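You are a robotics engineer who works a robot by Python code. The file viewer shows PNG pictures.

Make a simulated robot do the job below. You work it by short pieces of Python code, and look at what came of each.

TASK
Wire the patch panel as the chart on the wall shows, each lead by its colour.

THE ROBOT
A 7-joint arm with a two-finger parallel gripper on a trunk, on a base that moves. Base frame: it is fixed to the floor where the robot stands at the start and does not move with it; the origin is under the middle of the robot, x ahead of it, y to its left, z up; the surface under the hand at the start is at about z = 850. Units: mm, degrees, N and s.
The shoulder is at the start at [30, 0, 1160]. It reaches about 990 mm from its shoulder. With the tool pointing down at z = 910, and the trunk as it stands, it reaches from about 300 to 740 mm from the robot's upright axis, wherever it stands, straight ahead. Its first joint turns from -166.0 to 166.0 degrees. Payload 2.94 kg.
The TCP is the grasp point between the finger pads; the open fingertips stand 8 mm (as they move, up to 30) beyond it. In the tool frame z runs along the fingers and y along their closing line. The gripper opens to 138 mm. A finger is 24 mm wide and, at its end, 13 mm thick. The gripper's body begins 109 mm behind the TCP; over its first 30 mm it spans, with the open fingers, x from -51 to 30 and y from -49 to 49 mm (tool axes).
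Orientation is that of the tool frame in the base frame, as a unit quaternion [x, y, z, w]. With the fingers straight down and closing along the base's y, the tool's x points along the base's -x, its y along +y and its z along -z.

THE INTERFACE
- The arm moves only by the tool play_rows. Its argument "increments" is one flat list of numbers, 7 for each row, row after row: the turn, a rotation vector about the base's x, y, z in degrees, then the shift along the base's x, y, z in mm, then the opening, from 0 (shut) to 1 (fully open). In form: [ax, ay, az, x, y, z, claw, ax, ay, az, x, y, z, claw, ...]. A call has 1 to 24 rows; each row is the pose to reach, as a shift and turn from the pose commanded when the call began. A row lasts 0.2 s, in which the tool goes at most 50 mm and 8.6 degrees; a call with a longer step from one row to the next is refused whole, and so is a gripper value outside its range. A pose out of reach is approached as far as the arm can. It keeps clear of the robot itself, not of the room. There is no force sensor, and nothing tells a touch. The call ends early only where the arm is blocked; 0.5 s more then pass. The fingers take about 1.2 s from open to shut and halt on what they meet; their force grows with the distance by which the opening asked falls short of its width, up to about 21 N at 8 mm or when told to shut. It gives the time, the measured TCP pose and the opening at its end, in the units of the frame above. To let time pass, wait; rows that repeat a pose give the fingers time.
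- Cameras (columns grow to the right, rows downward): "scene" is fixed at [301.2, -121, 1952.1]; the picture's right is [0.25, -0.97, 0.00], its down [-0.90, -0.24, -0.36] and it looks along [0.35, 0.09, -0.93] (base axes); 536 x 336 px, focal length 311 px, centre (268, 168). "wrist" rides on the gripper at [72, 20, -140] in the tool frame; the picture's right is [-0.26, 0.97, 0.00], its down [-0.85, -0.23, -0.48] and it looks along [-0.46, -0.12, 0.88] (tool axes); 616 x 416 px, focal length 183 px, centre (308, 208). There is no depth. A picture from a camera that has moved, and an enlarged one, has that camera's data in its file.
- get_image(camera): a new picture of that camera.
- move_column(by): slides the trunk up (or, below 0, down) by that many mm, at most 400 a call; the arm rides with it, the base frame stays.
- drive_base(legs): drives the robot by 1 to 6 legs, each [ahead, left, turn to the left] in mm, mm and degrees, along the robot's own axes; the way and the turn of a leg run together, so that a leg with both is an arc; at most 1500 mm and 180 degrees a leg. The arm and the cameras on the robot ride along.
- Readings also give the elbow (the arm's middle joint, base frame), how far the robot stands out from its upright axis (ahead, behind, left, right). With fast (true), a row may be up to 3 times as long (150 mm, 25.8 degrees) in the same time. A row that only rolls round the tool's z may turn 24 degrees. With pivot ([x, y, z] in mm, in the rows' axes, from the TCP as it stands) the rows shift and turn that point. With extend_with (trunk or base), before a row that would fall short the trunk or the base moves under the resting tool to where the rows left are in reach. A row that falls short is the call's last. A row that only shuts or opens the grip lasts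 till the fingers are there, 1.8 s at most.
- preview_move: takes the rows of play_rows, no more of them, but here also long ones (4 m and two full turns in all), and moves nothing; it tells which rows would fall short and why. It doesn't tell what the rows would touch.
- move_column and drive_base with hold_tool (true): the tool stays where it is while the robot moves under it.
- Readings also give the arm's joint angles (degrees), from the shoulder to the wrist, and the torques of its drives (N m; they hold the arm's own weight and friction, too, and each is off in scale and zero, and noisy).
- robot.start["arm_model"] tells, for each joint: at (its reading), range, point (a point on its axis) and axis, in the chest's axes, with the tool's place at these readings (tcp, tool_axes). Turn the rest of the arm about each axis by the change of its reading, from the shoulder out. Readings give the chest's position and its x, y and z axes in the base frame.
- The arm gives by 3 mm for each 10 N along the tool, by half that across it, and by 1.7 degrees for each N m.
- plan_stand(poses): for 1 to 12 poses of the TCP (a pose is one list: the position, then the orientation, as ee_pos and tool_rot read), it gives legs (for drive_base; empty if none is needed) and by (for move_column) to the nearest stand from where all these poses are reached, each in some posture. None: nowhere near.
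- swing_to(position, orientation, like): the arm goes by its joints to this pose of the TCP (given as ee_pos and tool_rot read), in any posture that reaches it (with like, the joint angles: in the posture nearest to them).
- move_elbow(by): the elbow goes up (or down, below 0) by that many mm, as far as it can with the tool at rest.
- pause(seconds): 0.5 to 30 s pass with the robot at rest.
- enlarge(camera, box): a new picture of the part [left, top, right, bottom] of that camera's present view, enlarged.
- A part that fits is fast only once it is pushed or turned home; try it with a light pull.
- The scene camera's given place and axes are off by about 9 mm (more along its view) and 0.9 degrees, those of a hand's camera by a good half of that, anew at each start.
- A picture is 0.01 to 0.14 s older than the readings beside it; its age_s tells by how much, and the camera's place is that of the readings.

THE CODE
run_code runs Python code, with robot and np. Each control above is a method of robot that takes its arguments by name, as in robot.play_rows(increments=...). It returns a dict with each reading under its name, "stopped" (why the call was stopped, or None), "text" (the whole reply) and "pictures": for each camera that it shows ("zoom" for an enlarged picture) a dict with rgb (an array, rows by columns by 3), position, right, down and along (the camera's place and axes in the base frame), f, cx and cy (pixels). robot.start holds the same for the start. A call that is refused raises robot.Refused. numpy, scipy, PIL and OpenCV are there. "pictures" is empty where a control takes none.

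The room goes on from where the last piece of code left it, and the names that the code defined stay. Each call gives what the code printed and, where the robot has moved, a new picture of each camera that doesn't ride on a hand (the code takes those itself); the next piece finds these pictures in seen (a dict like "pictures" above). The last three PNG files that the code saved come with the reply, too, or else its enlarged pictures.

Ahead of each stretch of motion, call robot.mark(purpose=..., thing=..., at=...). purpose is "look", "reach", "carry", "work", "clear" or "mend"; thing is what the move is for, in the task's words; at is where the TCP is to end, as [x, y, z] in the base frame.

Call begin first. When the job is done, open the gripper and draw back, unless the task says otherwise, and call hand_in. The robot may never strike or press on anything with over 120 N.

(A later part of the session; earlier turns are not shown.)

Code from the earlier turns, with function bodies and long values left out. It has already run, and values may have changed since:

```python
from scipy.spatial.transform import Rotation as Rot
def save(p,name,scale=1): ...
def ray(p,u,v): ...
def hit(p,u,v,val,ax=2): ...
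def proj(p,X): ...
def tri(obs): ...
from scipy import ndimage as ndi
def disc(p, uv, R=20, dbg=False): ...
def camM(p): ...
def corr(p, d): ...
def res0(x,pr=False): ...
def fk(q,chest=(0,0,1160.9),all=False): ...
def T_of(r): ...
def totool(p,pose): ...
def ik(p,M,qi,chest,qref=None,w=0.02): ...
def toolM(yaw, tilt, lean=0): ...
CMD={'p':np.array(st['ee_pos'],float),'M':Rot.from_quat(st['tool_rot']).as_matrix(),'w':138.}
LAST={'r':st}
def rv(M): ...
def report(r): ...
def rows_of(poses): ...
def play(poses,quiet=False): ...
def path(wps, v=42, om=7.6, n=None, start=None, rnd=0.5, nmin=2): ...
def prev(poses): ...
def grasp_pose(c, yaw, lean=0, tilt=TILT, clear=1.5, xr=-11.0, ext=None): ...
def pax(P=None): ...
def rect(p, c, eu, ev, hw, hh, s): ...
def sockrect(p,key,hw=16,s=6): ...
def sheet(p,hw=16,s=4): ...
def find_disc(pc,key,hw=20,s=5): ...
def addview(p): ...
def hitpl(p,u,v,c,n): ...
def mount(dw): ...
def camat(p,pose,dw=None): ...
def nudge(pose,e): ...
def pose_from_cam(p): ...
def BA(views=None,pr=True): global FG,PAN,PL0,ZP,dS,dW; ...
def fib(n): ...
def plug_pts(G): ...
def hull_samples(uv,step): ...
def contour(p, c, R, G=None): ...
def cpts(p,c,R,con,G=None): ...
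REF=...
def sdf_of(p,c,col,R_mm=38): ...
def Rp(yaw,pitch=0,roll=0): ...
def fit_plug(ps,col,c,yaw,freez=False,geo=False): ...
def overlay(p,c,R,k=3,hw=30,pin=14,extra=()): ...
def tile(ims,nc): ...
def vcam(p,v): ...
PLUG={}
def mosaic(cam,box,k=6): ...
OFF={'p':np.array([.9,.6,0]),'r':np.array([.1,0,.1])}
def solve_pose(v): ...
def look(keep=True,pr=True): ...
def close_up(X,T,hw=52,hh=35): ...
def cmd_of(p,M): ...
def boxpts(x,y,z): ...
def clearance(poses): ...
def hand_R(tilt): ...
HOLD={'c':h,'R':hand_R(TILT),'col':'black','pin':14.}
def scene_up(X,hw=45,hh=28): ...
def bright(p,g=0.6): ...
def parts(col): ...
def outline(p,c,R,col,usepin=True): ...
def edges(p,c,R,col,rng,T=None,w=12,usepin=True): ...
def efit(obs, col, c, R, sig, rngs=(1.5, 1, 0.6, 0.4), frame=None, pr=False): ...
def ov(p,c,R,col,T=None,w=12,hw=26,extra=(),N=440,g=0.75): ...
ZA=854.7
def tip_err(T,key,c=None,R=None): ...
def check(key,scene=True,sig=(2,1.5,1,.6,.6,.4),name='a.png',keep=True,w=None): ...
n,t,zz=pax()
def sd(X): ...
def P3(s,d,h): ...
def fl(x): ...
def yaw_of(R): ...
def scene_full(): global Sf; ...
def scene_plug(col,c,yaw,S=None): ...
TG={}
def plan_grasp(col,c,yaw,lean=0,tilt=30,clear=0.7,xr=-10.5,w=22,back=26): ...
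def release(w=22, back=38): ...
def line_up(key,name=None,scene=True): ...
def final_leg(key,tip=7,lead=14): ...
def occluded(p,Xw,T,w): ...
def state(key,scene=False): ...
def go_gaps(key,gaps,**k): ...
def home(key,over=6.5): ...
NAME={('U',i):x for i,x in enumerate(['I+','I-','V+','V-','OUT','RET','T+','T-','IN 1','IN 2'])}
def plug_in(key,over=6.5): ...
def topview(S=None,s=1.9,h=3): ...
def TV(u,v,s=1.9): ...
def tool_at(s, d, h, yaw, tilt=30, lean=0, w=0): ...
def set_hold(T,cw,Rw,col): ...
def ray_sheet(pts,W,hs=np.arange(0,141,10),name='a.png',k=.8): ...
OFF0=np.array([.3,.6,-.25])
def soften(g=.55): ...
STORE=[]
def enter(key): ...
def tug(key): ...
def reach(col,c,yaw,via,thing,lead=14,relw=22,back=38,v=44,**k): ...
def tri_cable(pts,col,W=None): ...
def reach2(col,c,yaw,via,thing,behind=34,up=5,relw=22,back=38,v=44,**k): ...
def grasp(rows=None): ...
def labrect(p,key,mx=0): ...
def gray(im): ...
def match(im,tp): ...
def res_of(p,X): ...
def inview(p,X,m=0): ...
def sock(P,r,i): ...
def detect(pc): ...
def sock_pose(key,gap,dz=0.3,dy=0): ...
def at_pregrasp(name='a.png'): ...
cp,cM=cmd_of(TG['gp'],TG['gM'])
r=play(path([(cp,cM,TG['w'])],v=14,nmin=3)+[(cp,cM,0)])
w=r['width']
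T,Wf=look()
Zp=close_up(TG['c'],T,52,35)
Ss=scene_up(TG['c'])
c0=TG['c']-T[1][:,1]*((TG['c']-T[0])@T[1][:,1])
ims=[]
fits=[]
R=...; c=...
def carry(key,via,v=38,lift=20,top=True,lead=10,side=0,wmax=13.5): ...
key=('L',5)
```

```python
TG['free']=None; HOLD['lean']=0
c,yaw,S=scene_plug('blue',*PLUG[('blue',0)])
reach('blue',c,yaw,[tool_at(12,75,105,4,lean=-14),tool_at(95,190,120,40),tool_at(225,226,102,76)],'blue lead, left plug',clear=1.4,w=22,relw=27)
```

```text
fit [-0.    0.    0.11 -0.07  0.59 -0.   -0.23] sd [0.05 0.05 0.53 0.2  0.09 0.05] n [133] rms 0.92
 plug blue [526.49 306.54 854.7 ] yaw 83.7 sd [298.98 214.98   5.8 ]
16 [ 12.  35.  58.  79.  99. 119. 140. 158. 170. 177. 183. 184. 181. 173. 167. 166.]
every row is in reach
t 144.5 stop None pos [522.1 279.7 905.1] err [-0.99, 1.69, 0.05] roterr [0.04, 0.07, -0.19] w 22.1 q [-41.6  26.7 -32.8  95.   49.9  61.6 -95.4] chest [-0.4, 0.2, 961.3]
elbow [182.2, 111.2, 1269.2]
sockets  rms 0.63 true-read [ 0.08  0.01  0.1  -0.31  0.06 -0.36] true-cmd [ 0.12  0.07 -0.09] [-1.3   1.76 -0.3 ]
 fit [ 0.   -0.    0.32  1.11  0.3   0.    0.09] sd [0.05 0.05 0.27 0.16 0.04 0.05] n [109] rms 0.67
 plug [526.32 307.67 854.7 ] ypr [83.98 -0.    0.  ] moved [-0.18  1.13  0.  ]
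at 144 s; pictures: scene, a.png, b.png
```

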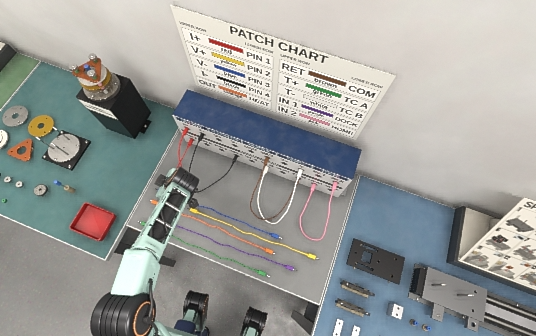

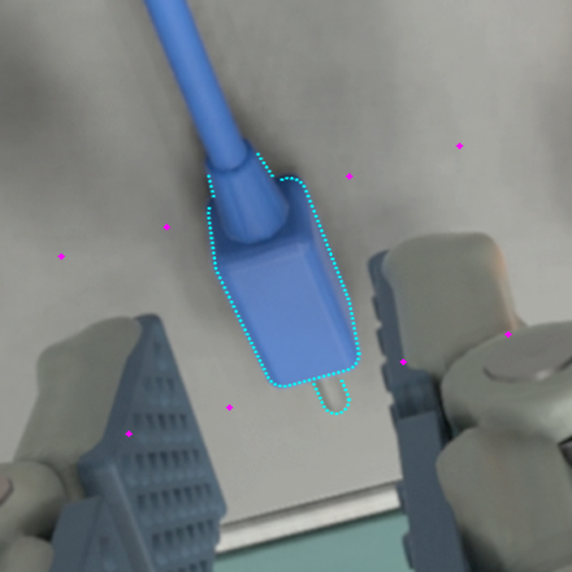

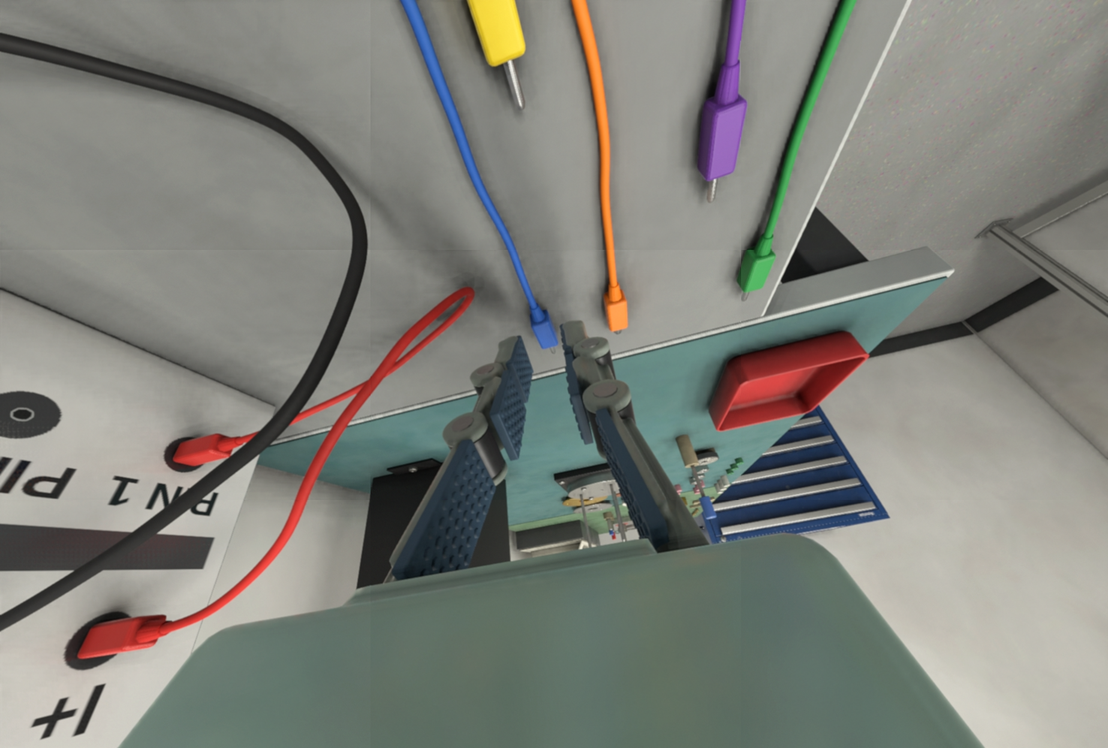

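```python
soften(); im=grasp()
key=('L',2)
carry(key,[tool_at(245,228,72,84),tool_at(150,200,95,68),tool_at(134,112,78,26),tool_at(146,64,55,0)],lift=16)
```

```text
t 146.3 stop None pos [526.1 291.8 881.7] err [0.79, 0.39, -0.86] roterr [0.17, 0.17, -0.09] w 12.1 q [-41.2  29.2 -31.   95.   51.5  59.4 -96.7] chest [-0.4, 0.2, 961.3]
sockets  rms 0.99 true-read [-0.01  0.04  0.09 -0.68  0.27  0.03] true-cmd [ 0.16  0.21 -0.  ] [ 0.11  0.66 -0.83]
 fit [-0.67 -0.04  0.3  -1.   -0.28 -0.06  0.04] sd [1.21 0.39 0.42 0.33 0.12 0.19] n [55] rms 0.88
 in hand [ 0.91 -0.28 30.76] tip corner height 0.9 w 12.1
17 [167. 173. 175. 172. 166. 157. 147. 136. 121. 105.  91.  78.  66.  53.  40.  33.  23.]
every row is in reach
t 150.2 stop None pos [676.8 140.9 925.2] err [0.5, 0.2, -1.07] roterr [0.02, 0.05, -0.01] w 12.1 q [-55.1  41.2 -61.   84.2  38.   46.1  -3. ] chest [-0.1, 0.3, 960.0]
elbow [196.0, 188.2, 1220.7]
sockets U2 U4 U6 L1 L4 L6 L9 tU6 tU7 tL0 tL1 tL4 tL5 tL6 tL7 tL8 rms 0.53 true-read [-0.01  0.07 -0.11  0.13  0.74  0.32] true-cmd [ 0.01  0.11 -0.12] [ 0.63  0.94 -0.74]
 fit [ 0.47 -0.29 -0.13 -0.24 -0.19 -0.09  0.02] sd [1.18 0.96 0.48 0.28 0.13 0.2 ] n [52] rms 0.90
  tip: in -7.00 left 0.04 up -0.23 | face gap 21.00 | yaw -0.25 pitch(down) -0.18 roll -0.3
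  tau6 -0.92
at 150 s; pictures: scene, a.png, b.png, c.png
```

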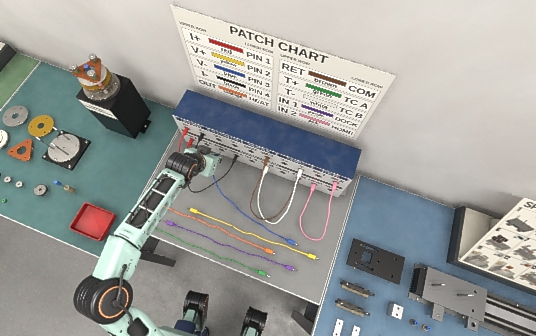

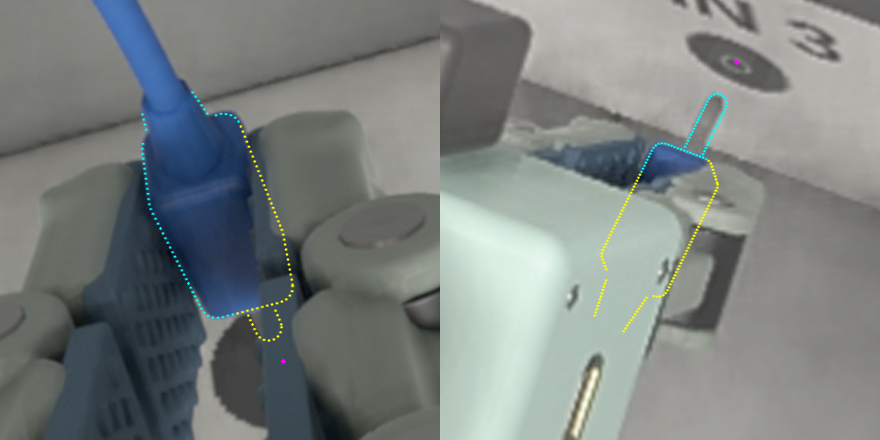

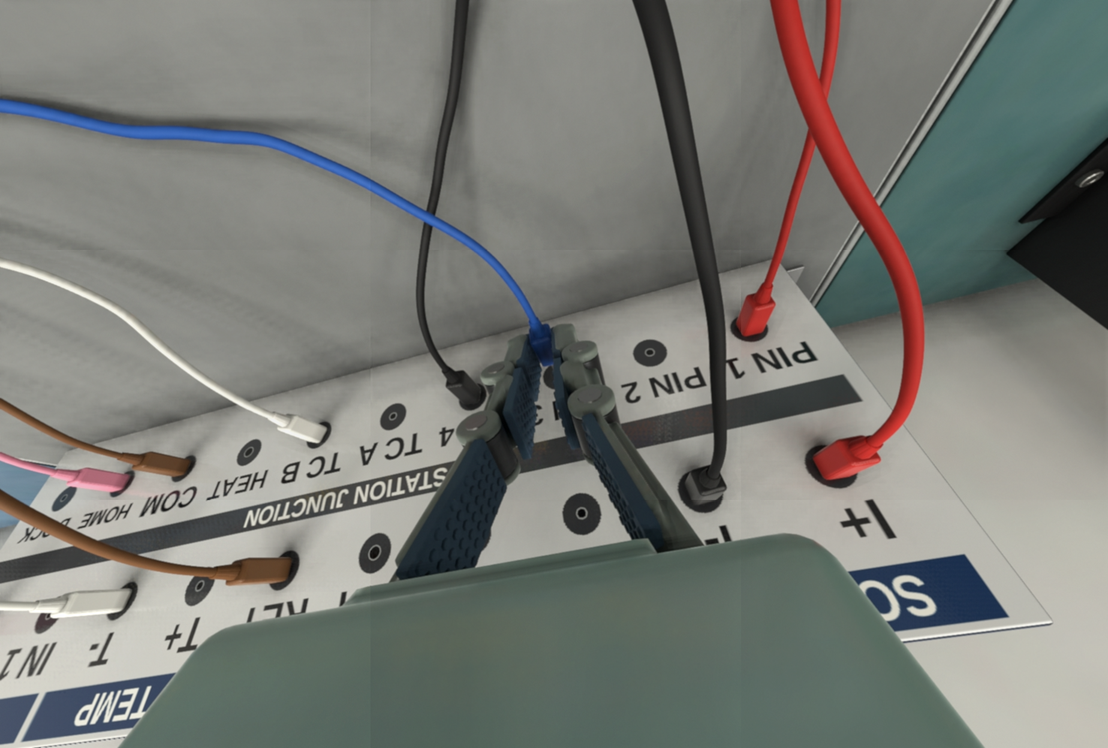

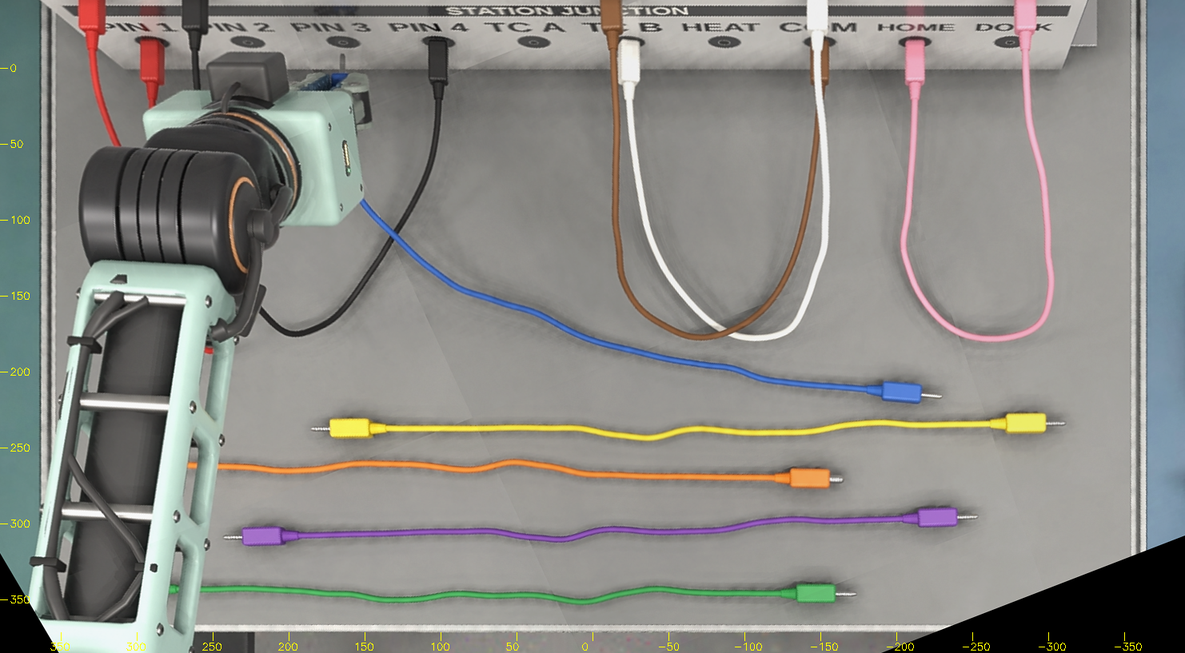

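```python
plug_in(key)
tv=topview(); save(tv,'c.png',.8)
def find_plug(col,tv):
    g=tv.astype(float); gm=g.mean(2); ch=g-gm[...,None]; ref=np.array(REF[col],float); ref-=ref.mean(); a=ch@(ref/np.linalg.norm(ref))
    m=(a>.35*np.linalg.norm(ref))&(a/(np.linalg.norm(ch,axis=2)+1e-6)>.95); m[:150]=False
    core=ndi.distance_transform_edt(m)>7.5; lab,k=ndi.label(core); out=[]
    for i in range(1,k+1):
        yy,xx=np.nonzero(lab==i)
        if not 60<len(yy)<900: continue
        cc=np.array([xx.mean(),yy.mean()]); d=np.linalg.svd(np.c_[xx,yy]-cc)[2][0]
        f=lambda s_: m[int(cc[1]+s_*38*d[1])-4:int(cc[1]+s_*38*d[1])+5,int(cc[0]+s_*38*d[0])-4:int(cc[0]+s_*38*d[0])+5].mean()
        if f(1)>f(-1): d=-d
        X=TV(*cc); D=TV(*(cc+d))-X; out.append((X,np.degrees(np.arctan2(D[1],D[0]))))
    return out
def locate(col,tv,idx=0):
    L=find_plug(col,tv); print([(sd(x).round(),round(y)) for x,y in L]); c,yaw=L[idx]; S=scene_up(c); res=[]
    for roll in (0,22,45,-22):
        z=848.7+6*(abs(np.cos(np.radians(roll)))+abs(np.sin(np.radians(roll))))
        c2,R2=efit([(S,None,0,True)],col,np.r_[c[:2],z],Rp(yaw,0,roll),[8,1,5,3,3,.4],rngs=(2,1.5,1,.6,.4),frame=Rp(yaw))
        X,N,q,wt,sc=edges(S,c2,R2,col,.8); e=np.abs(((proj(S,c2+X@R2.T)-q)*N).sum(1))/sc
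        res.append(((wt*(e<.3)).mean(),c2,R2)); print(' roll0',roll,'score %.2f'%res[-1][0],sd(c2),Rot.from_matrix(R2).as_euler('ZYX',degrees=True))
    sc,c2,R2=max(res,key=lambda a:a[0]); save(ov(S,c2,R2,col,hw=45),'b.png',1.3); return c2,R2,S
c,R,S=locate('blue',tv)
```

```text
tip: in -7.00 left 0.04 up -0.23 | face gap 21.00 | yaw -0.25 pitch(down) -0.18 roll -0.3
  tip: in -2.15 left 1.11 up 0.63 | face gap 16.15 | yaw -0.18 pitch(down) -0.22 roll -0.3
  tip: in 3.15 left -0.26 up 0.46 | face gap 10.85 | yaw 0.34 pitch(down) -0.62 roll -0.5
  lag 1.3 push 1.6 N slip [0.08 0.01 0.05] w 12.1
  tip: in 14.05 left -0.07 up 0.31 | face gap -0.05 | yaw 0.54 pitch(down) -0.11 roll -0.4
  lag 6.1 push 14.2 N slip [0.08 0.06 0.05] w 12.1
  tip: in 14.09 left -0.05 up 0.41 | face gap -0.10 | yaw 0.64 pitch(down) -1.29 roll -0.3
  lag -2.4 push -5.0 N slip [0.09 0.07 0.05] w 12.1
HOLDS
[(array([-195.,  212.,    6.]), -103)]
 roll0 0 score 0.50 [-196.25  212.93    5.79] [-101.95    0.17    2.19]
 roll0 22 score 0.41 [-196.16  212.66    7.61] [-102.42    0.33   12.67]
 roll0 45 score 0.26 [-196.34  213.38    8.26] [-102.56    0.22   25.97]
 roll0 -22 score 0.21 [-196.43  213.33    7.59] [-102.6    -0.11   -7.69]
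at 153 s; pictures: scene, a.png, c.png, b.png
```

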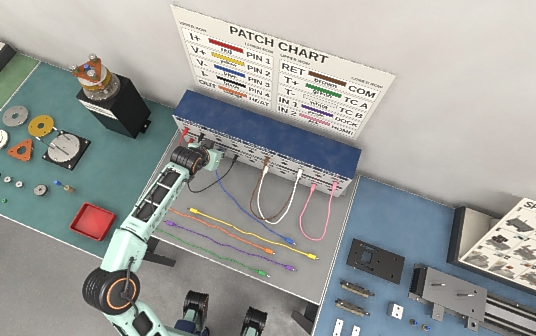

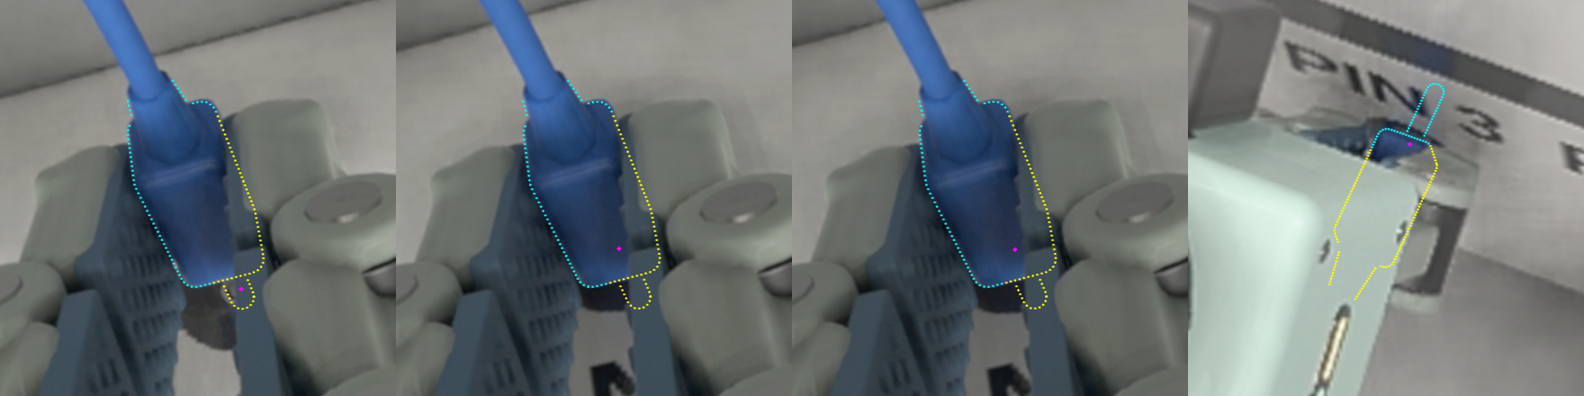

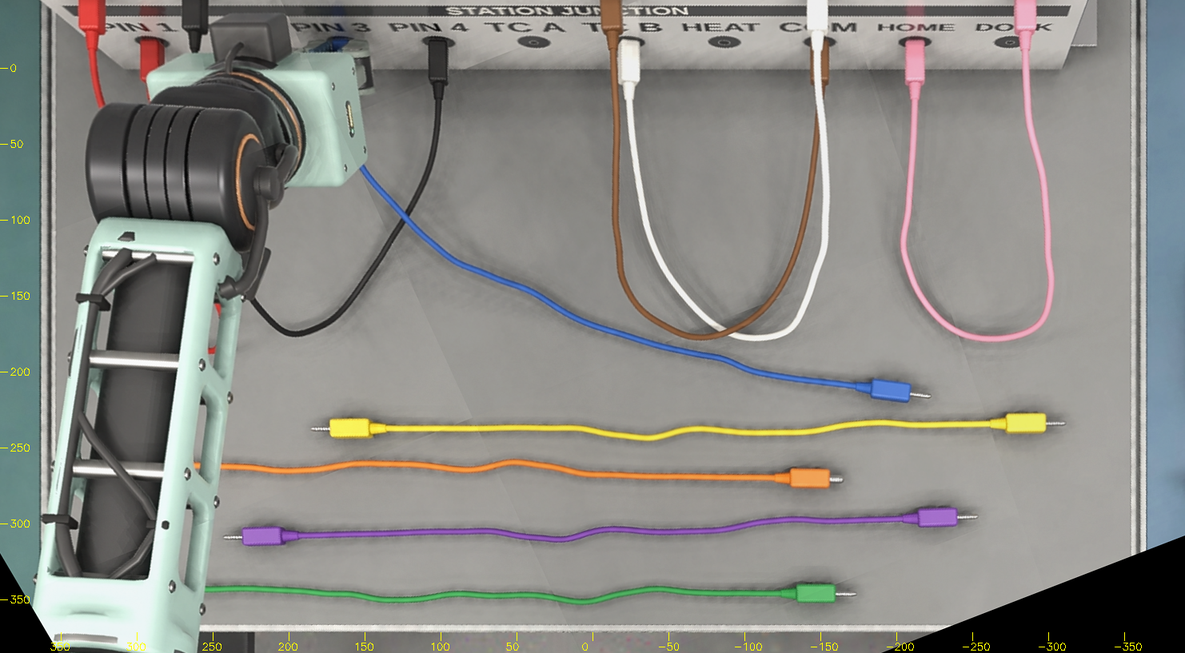

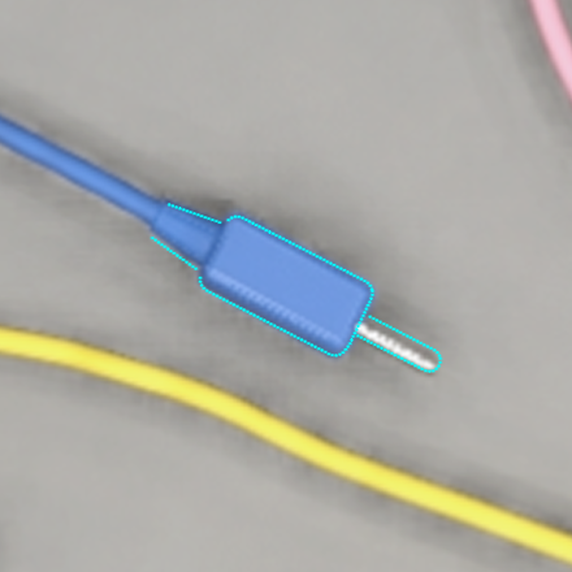

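```python
reach('blue',np.r_[c[:2],ZA],yaw_of(R),[tool_at(128,82,108,-14),tool_at(35,200,135,-52),tool_at(-125,222,110,-92)],'blue lead, other plug',clear=3.6,w=20)
```

```text
16 [ 14.  44.  72.  95. 116. 138. 159. 174. 180. 184. 186. 184. 177. 161. 145. 143.]
every row is in reach
t 157.8 stop None pos [ 481.8 -160.   904.2] err [-0.02, -0.75, -3.05] roterr [0.02, 0.09, -0.25] w 19.8 q [-50.1  57.  -89.1  98.9  31.2  68.4  61.5] chest [0.2, 0.1, 960.2]
elbow [250.6, 207.4, 1155.3]
sockets L9 tL8 tL9 rms 1.03 true-read [-0.07 -0.03  0.17  1.09  1.38  0.04] true-cmd [-0.05  0.06 -0.08] [ 1.07  0.63 -3.01]
 fit [ 0.   -0.   -1.56  0.11  0.28  0.    0.13] sd [0.05 0.05 0.32 0.16 0.05 0.05] n [87] rms 0.54
 plug [ 476.56 -186.31  854.7 ] ypr [-103.52    0.      0.  ] moved [ 0.26 -0.16  0.  ]
at 158 s; pictures: scene, a.png, b.png
```

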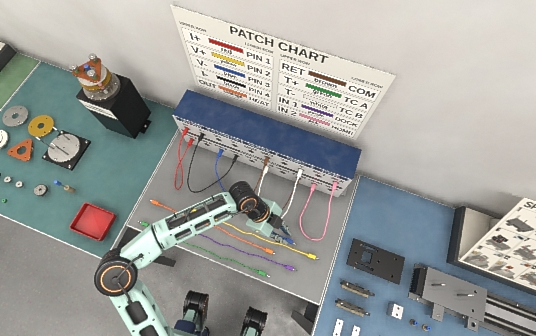

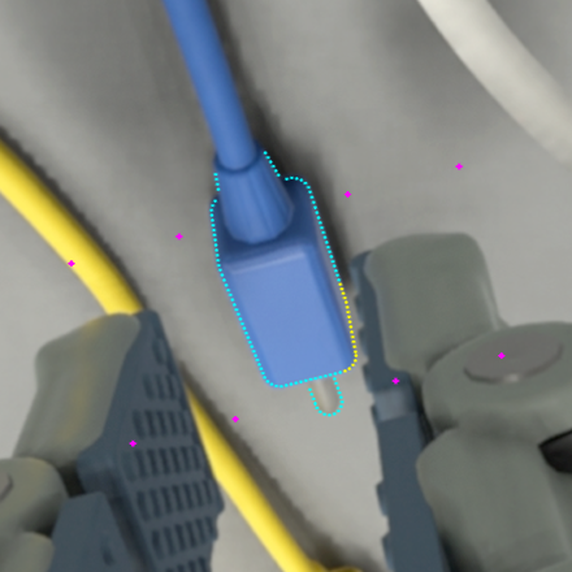

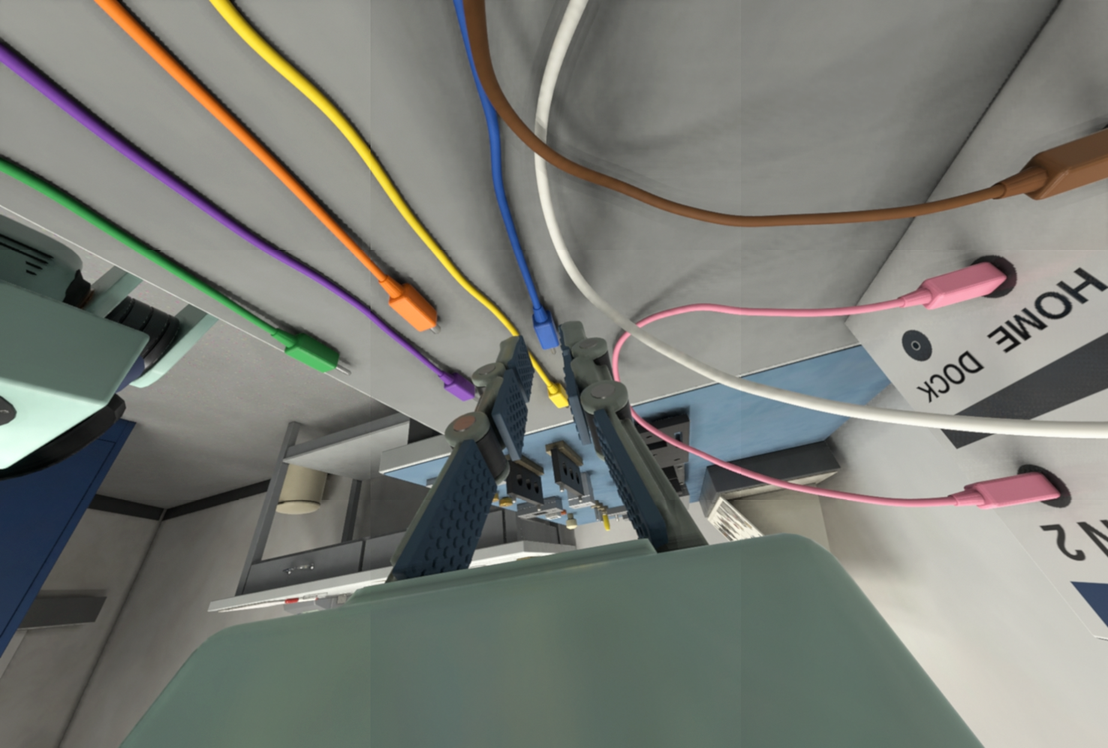

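```python
def soften(g=(.55,.55,.3)): OFF['p']=OFF0+np.array(g)*(OFF['p']-OFF0)
soften(); im=grasp()
key=('U',3)
carry(key,[tool_at(-160,240,58,-98),tool_at(-70,238,130,-70),tool_at(35,150,155,-28),tool_at(82,75,142,-8)],lift=14)
```

```text
t 159.3 stop None pos [ 479.3 -173.6  884. ] err [-0.07, -1.36, -1.56] roterr [0.01, 0.12, 0.21] w 12.0 q [-48.   58.  -87.1 100.1  32.4  66.1  61.6] chest [0.2, 0.1, 960.1]
sockets L9 tL9 rms 1.06 true-read [-0.07 -0.05  0.1   1.23  1.41  0.03] true-cmd [-0.06  0.07  0.31] [ 1.16  0.05 -1.53]
 fit [-0.37 -0.06  0.49  0.47 -0.22  0.07  0.11] sd [1.15 0.39 0.43 0.32 0.11 0.19] n [56] rms 0.87
 in hand [ 1.54 -0.22 32.9 ] tip corner height 3.2 w 12.0
17 [146. 172. 191. 198. 206. 212. 201. 185. 170. 155. 141. 121.  97.  70.  46.  34.  24.]
every row is in reach
t 163.2 stop None pos [ 670.4   82.4 1013.7] err [0.95, 1.46, 0.2] roterr [0.15, -0.13, -0.21] w 12.0 q [-51.2  33.7 -63.5  79.4  32.8  54.9  -5.6] chest [0.2, 0.1, 960.3]
elbow [190.6, 145.6, 1250.9]
sockets U2 U4 U6 U8 L1 L4 L6 L9 tU1 tU2 tU5 tU6 tU7 tU8 tU9 tL1 tL2 tL3 tL4 tL5 tL7 tL8 rms 0.44 true-read [-0.02  0.03  0.06 -1.09  0.04 -0.51] true-cmd [ 0.13 -0.1  -0.15] [-0.14  1.5  -0.31]
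 fit [ 0.27 -0.6  -0.21 -0.05 -0.09  0.    0.03] sd [1.14 0.92 0.42 0.27 0.1  0.2 ] n [57] rms 0.82
  tip: in -7.54 left 0.62 up 0.58 | face gap 21.54 | yaw -0.36 pitch(down) -0.68 roll 0.1
  tau6 -0.94
at 163 s; pictures: scene, a.png, b.png, c.png
```

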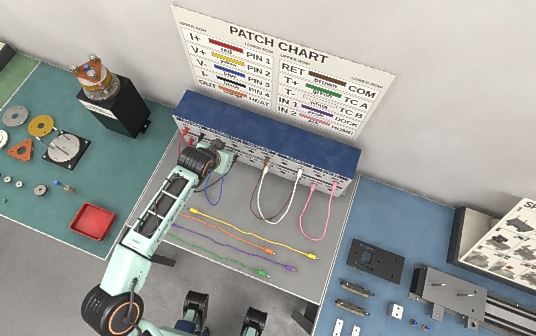

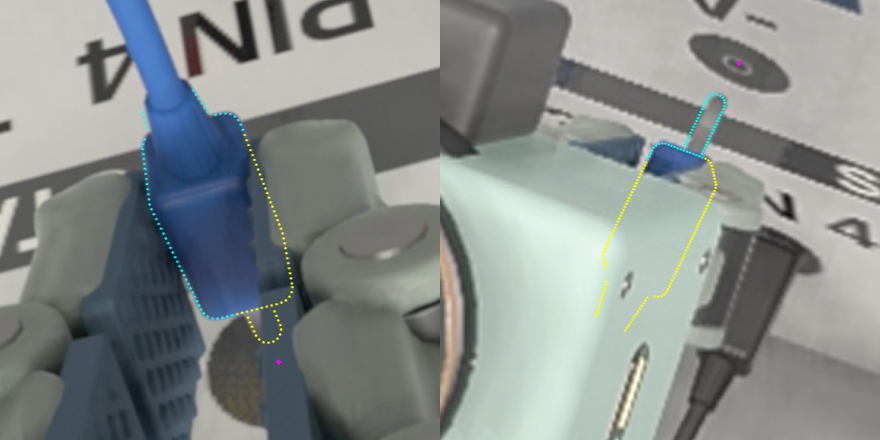

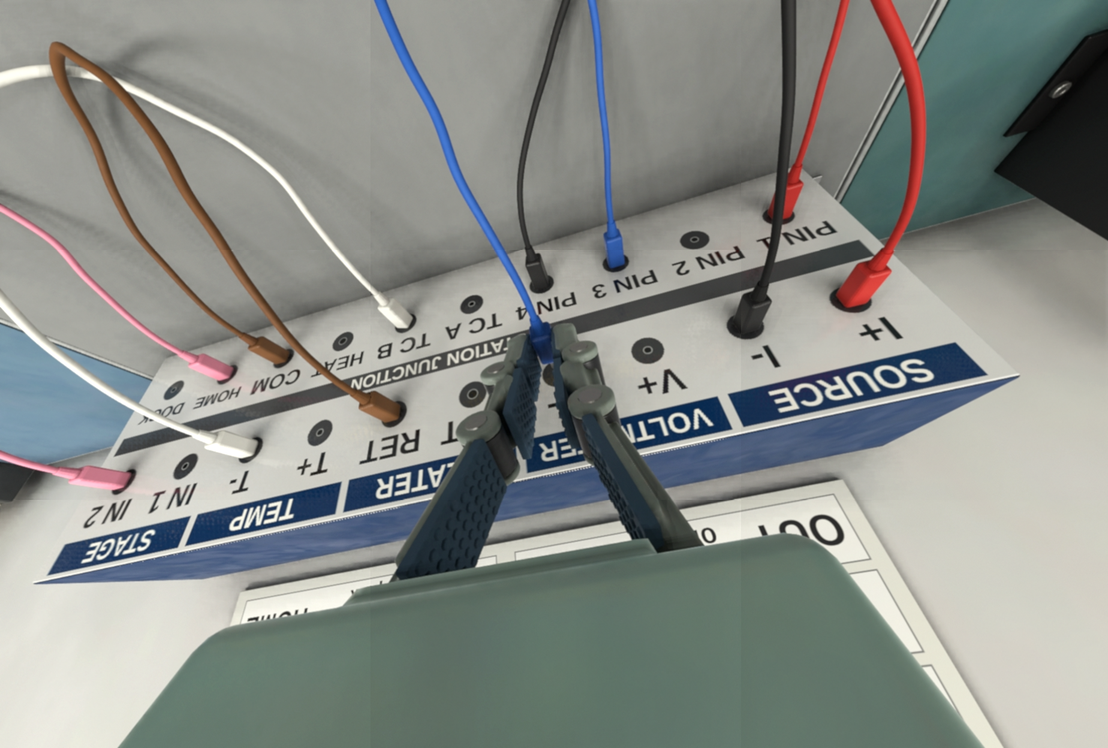

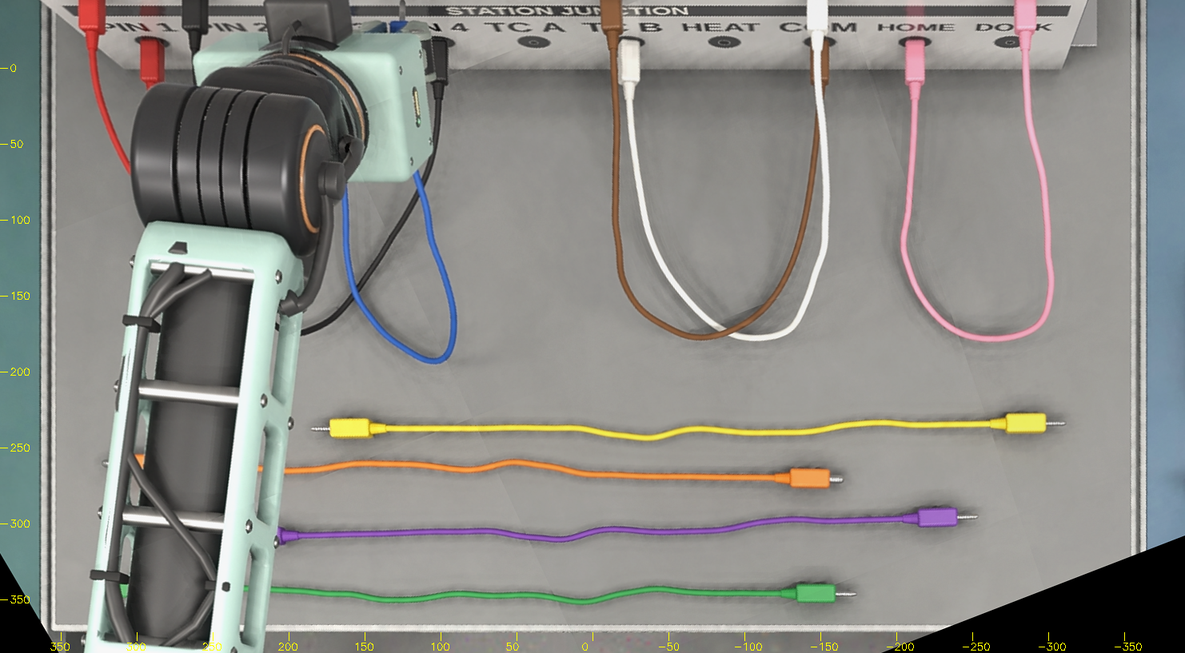

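```python
ok=plug_in(key)
if ok:
    import shutil; shutil.copy('a.png','d.png')
    c,yaw,S=scene_plug('yellow',*PLUG[('yellow',0)])
    reach('yellow',c,yaw,[tool_at(92,110,175,12),tool_at(108,215,145,56),tool_at(122,242,85,80)],'yellow lead, left plug',clear=2.0,w=20,relw=22)
```

```text
tip: in -7.54 left 0.62 up 0.58 | face gap 21.54 | yaw -0.36 pitch(down) -0.68 roll 0.1
  tip: in -1.73 left -0.87 up 0.81 | face gap 15.73 | yaw -0.02 pitch(down) 0.06 roll -0.3
  tip: in 3.15 left 0.13 up 0.89 | face gap 10.85 | yaw -0.39 pitch(down) -0.90 roll -0.7
  lag 1.5 push 1.5 N slip [ 0.21 -0.17  0.07] w 12.0
  tip: in 13.60 left 0.07 up 0.72 | face gap 0.40 | yaw -0.41 pitch(down) 0.02 roll 0.0
  lag 6.7 push 13.5 N slip [ 0.26 -0.11  0.07] w 12.0
  tip: in 13.56 left 0.07 up 0.87 | face gap 0.44 | yaw -0.39 pitch(down) -1.27 roll -0.0
  lag -1.8 push -3.6 N slip [ 0.23 -0.09  0.07] w 12.0
HOLDS
 fit [-0.    0.   -0.98  0.07 -0.35 -0.   -0.28] sd [0.05 0.05 0.53 0.18 0.1  0.05] n [134] rms 1.04
 plug yellow [489.61 169.05 854.7 ] yaw 83.2 sd [158.37 237.16   5.8 ]
15 [ 14.  40.  69.  93. 111. 127. 143. 160. 178. 191. 198. 196. 192. 190. 189.]
every row is in reach
t 170.8 stop None pos [485.6 140.1 905. ] err [-0.4, -0.44, -0.65] roterr [0.29, -0.08, -0.23] w 20.5 q [ -41.5   20.9  -49.3  107.8   50.8   67.8 -113.2] chest [0.8, -0.2, 960.8]
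elbow [159.5, 79.3, 1289.4]
sockets U2 L1 tU2 tL0 tL1 tL2 rms 0.70 true-read [-0.18 -0.03  0.06 -0.07  0.66 -0.73] true-cmd [ 0.11 -0.11 -0.17] [-0.47  0.22 -1.38]
 fit [ 0.   -0.    1.71 -0.31  0.39  0.    0.13] sd [0.05 0.05 0.34 0.15 0.05 0.05] n [89] rms 0.66
 plug [489.18 168.79 854.7 ] ypr [84.96 -0.    0.  ] moved [-0.43 -0.27  0.  ]
at 171 s; pictures: scene, d.png, a.png, b.png
```

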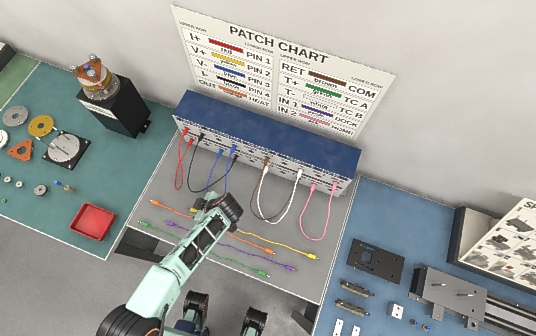

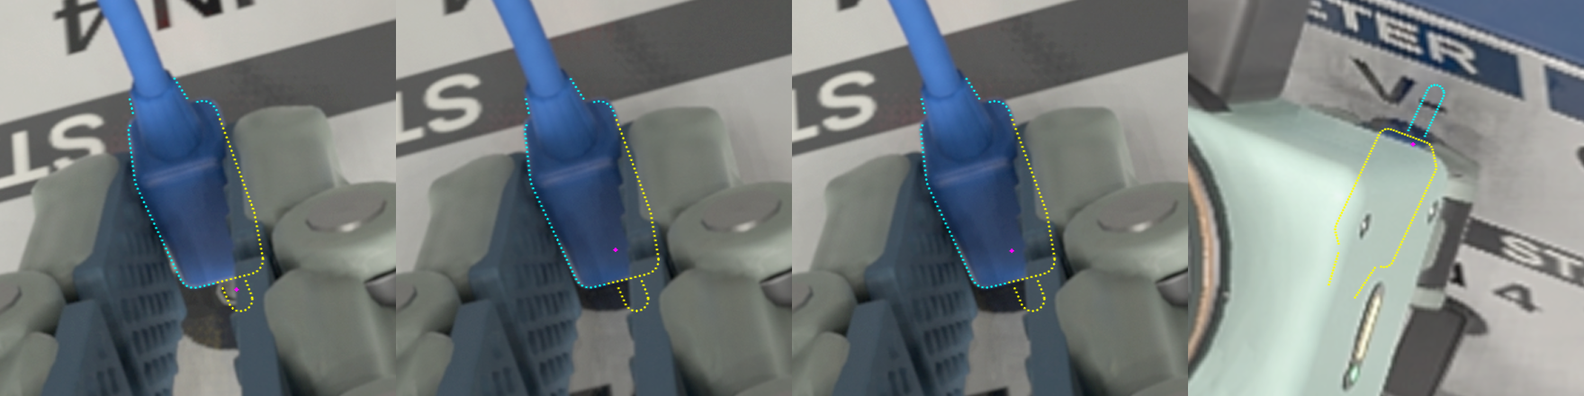

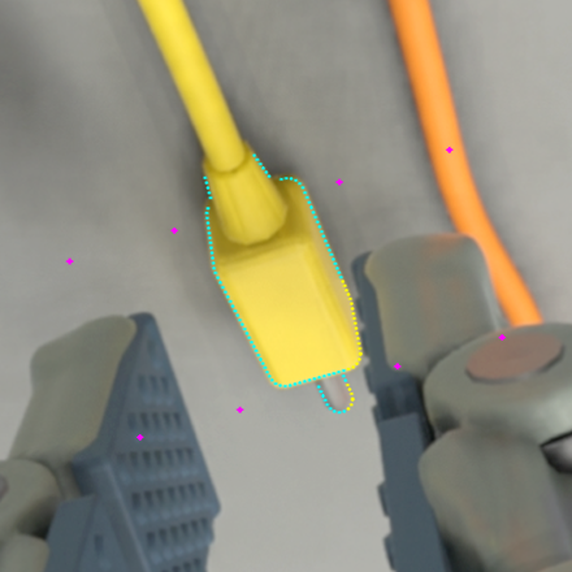

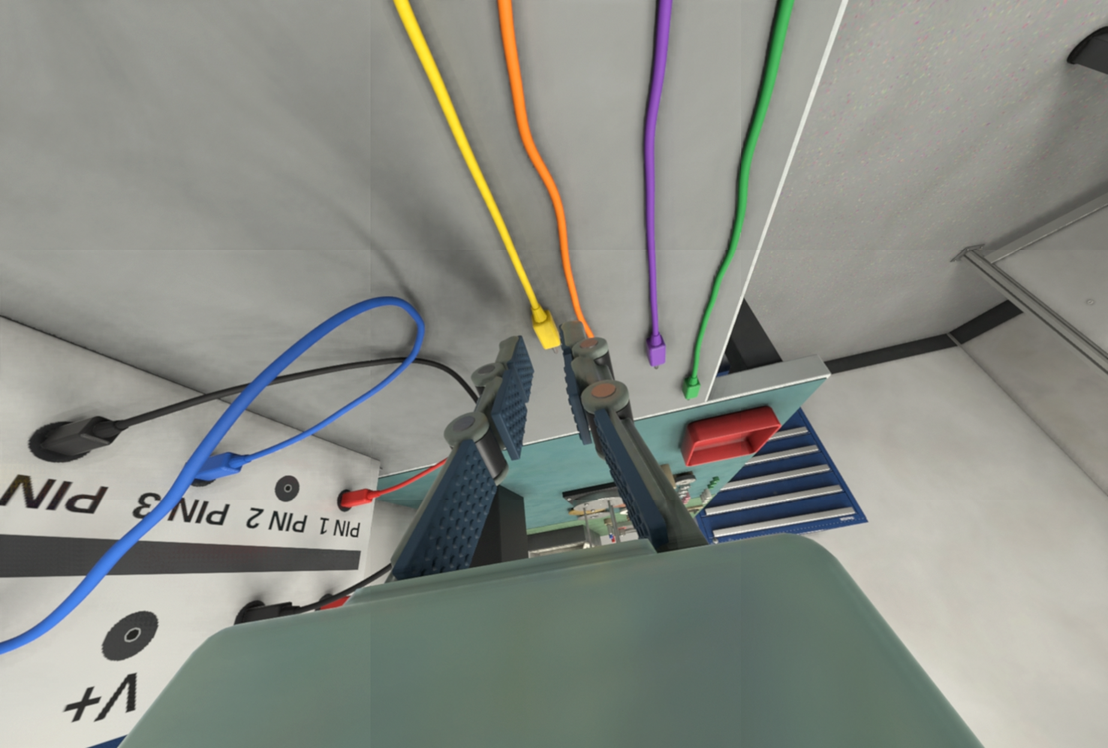

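```python
soften(); im=grasp(); HOLD['lean']=20
key=('L',1); print(clearance([(*sock_pose(key,0),0)]))
carry(key,[tool_at(166,228,85,70),tool_at(158,170,120,35),tool_at(163,105,86,8,lean=10),tool_at(194,62,56,-4,lean=20)],lift=16,side=-3)
```

```text
t 172.4 stop None pos [486.8 154.4 882.8] err [-1.18, 1.05, -0.67] roterr [0.07, 0.27, 0.02] w 11.8 q [ -41.4   24.1  -48.2  107.5   53.1   67.7 -115.8] chest [0.7, 0.7, 960.7]
sockets L1 tL0 tL1 tL2 rms 0.48 true-read [ 0.07 -0.06 -0.1   0.59 -0.61  0.1 ] true-cmd [ 0.14  0.21 -0.08] [-0.58  0.44 -0.57]
 fit [-0.4  -0.05  0.09 -0.24 -0.26  0.    0.07] sd [1.11 0.39 0.43 0.31 0.12 0.19] n [59] rms 0.79
 in hand [ 1.23 -0.26 31.84] tip corner height 2.0 w 11.8
[2.]
16 [187. 186. 185. 182. 177. 168. 156. 142. 127. 111.  96.  79.  60.  43.  33.  23.]
every row is in reach
t 176.1 stop None pos [680.9 189.7 923.9] err [-0.46, -1.07, -1.85] roterr [0.07, 0.09, 0.16] w 12.6 q [-51.6  38.3 -57.   88.8  61.8  44.9 -15.1] chest [0.6, 0.7, 960.3]
elbow [197.6, 166.6, 1231.5]
sockets L4 L6 tL0 tL3 tL4 tL6 rms 0.69 true-read [-0.03 -0.04  0.04 -0.03  1.   -0.32] true-cmd [0.05 0.05 0.2 ] [-0.49 -0.08 -2.18]
 fit [ 0.37 -0.18  0.05 -0.15 -0.02 -0.06  0.01] sd [1.1  0.95 0.48 0.28 0.12 0.2 ] n [61] rms 0.99
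  tip: in -7.92 left -0.60 up -1.63 | face gap 21.92 | yaw 0.19 pitch(down) -0.13 roll 19.7
  tau6 -0.74
at 176 s; pictures: scene, a.png, b.png, c.png
```

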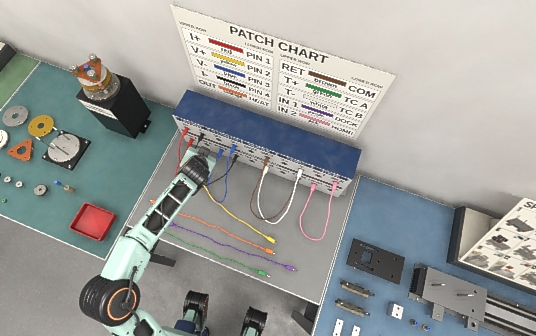

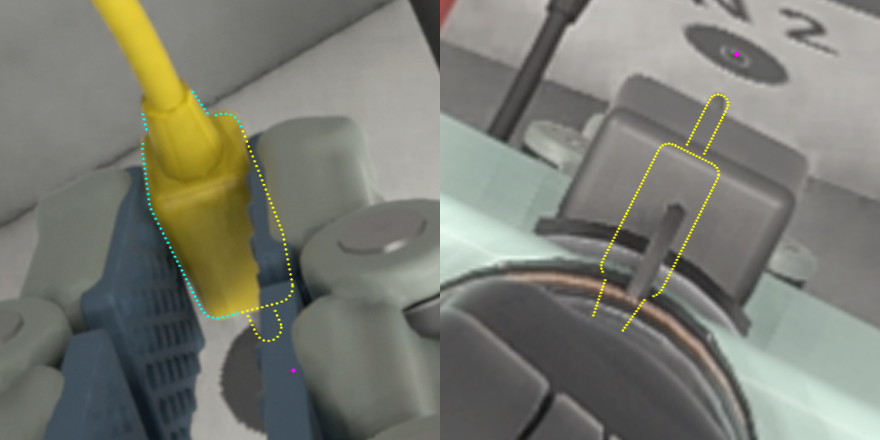

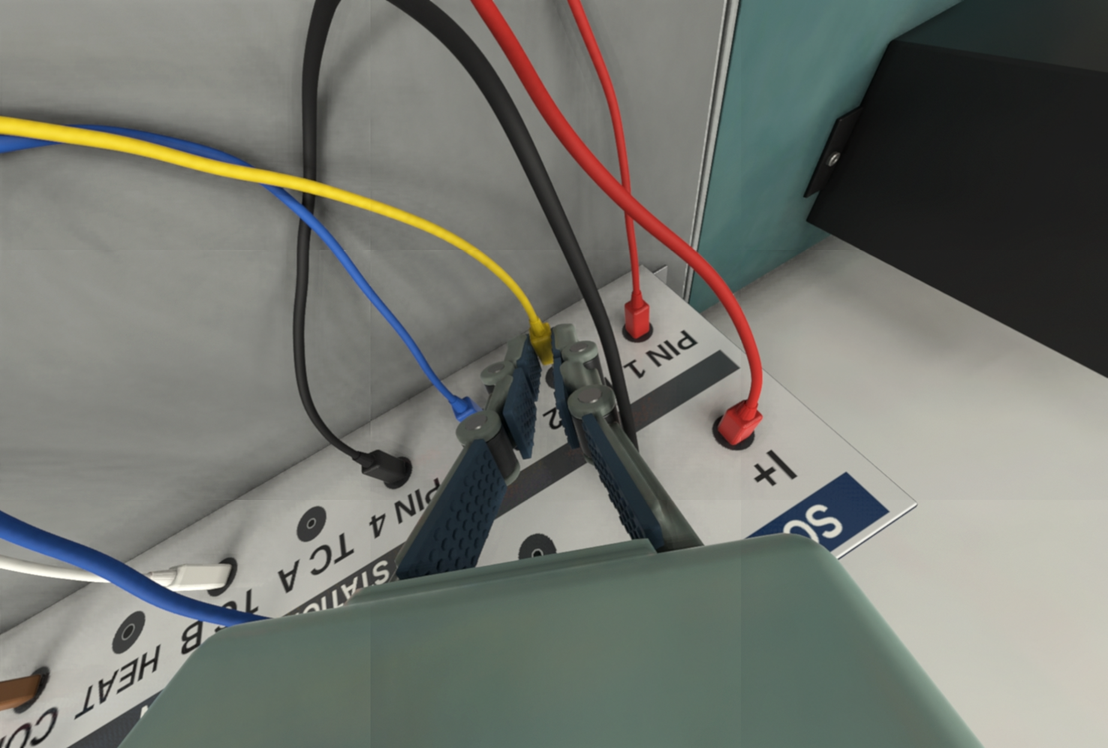

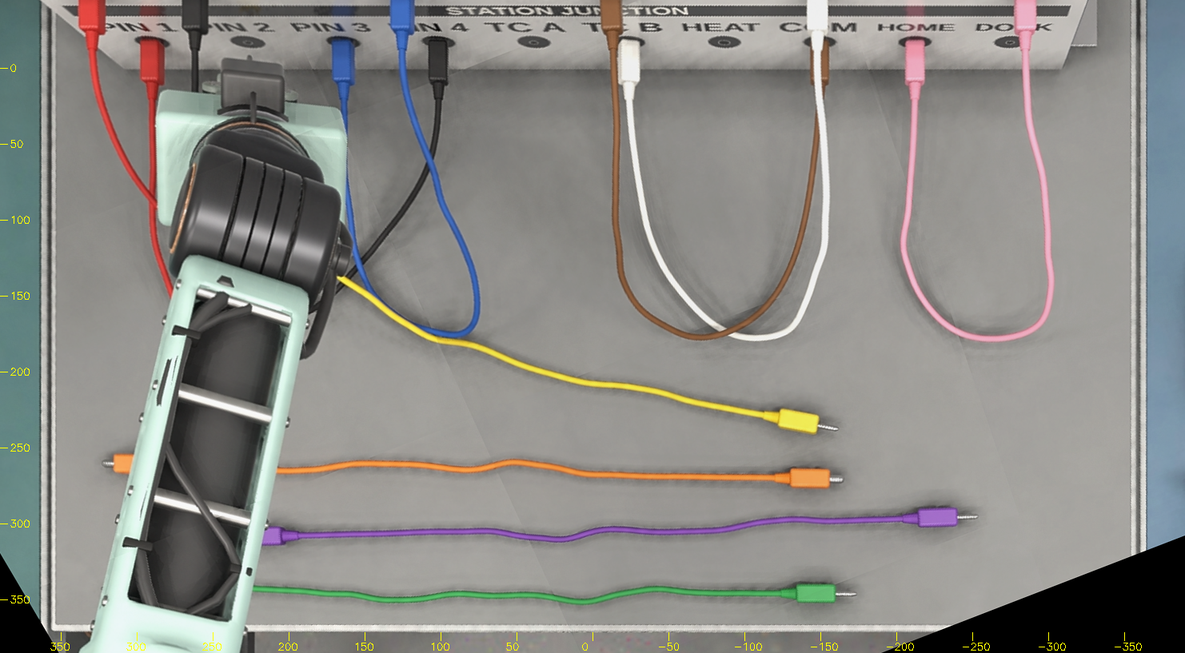

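```python
ok=plug_in(key)
tv=topview(); save(tv,'c.png',.8)
c,R,S=locate('yellow',tv)
```

```text
tip: in -7.92 left -0.60 up -1.63 | face gap 21.92 | yaw 0.19 pitch(down) -0.13 roll 19.7
  tip: in -1.86 left -0.43 up 0.21 | face gap 15.86 | yaw -0.30 pitch(down) -0.12 roll 19.7
  tip: in 3.00 left -0.49 up 0.72 | face gap 10.99 | yaw -0.33 pitch(down) -1.02 roll 19.5
  lag 1.5 push 1.4 N slip [ 0.02 -0.03  0.05] w 12.0
  tip: in 13.67 left -0.32 up 0.64 | face gap 0.33 | yaw -0.07 pitch(down) -0.17 roll 19.3
  lag 6.4 push 11.8 N slip [ 0.04 -0.05  0.05] w 12.0
  tip: in 13.65 left -0.35 up 0.70 | face gap 0.35 | yaw -0.37 pitch(down) -0.97 roll 19.5
  lag -2.2 push -3.4 N slip [ 0.08 -0.05  0.05] w 12.0
HOLDS
[(array([-118.,  230.,    6.]), -107)]
 roll0 0 score 0.80 [-119.9   230.35    5.8 ] [-106.77   -0.14    6.88]
 roll0 22 score 0.79 [-119.96  230.58    7.6 ] [-106.82   -0.07    8.74]
 roll0 45 score 0.73 [-120.01  230.7     8.28] [-106.83   -0.04    9.71]
 roll0 -22 score 0.75 [-119.98  230.63    7.6 ] [-106.77   -0.22    6.03]
at 180 s; pictures: scene, a.png, c.png, b.png
```

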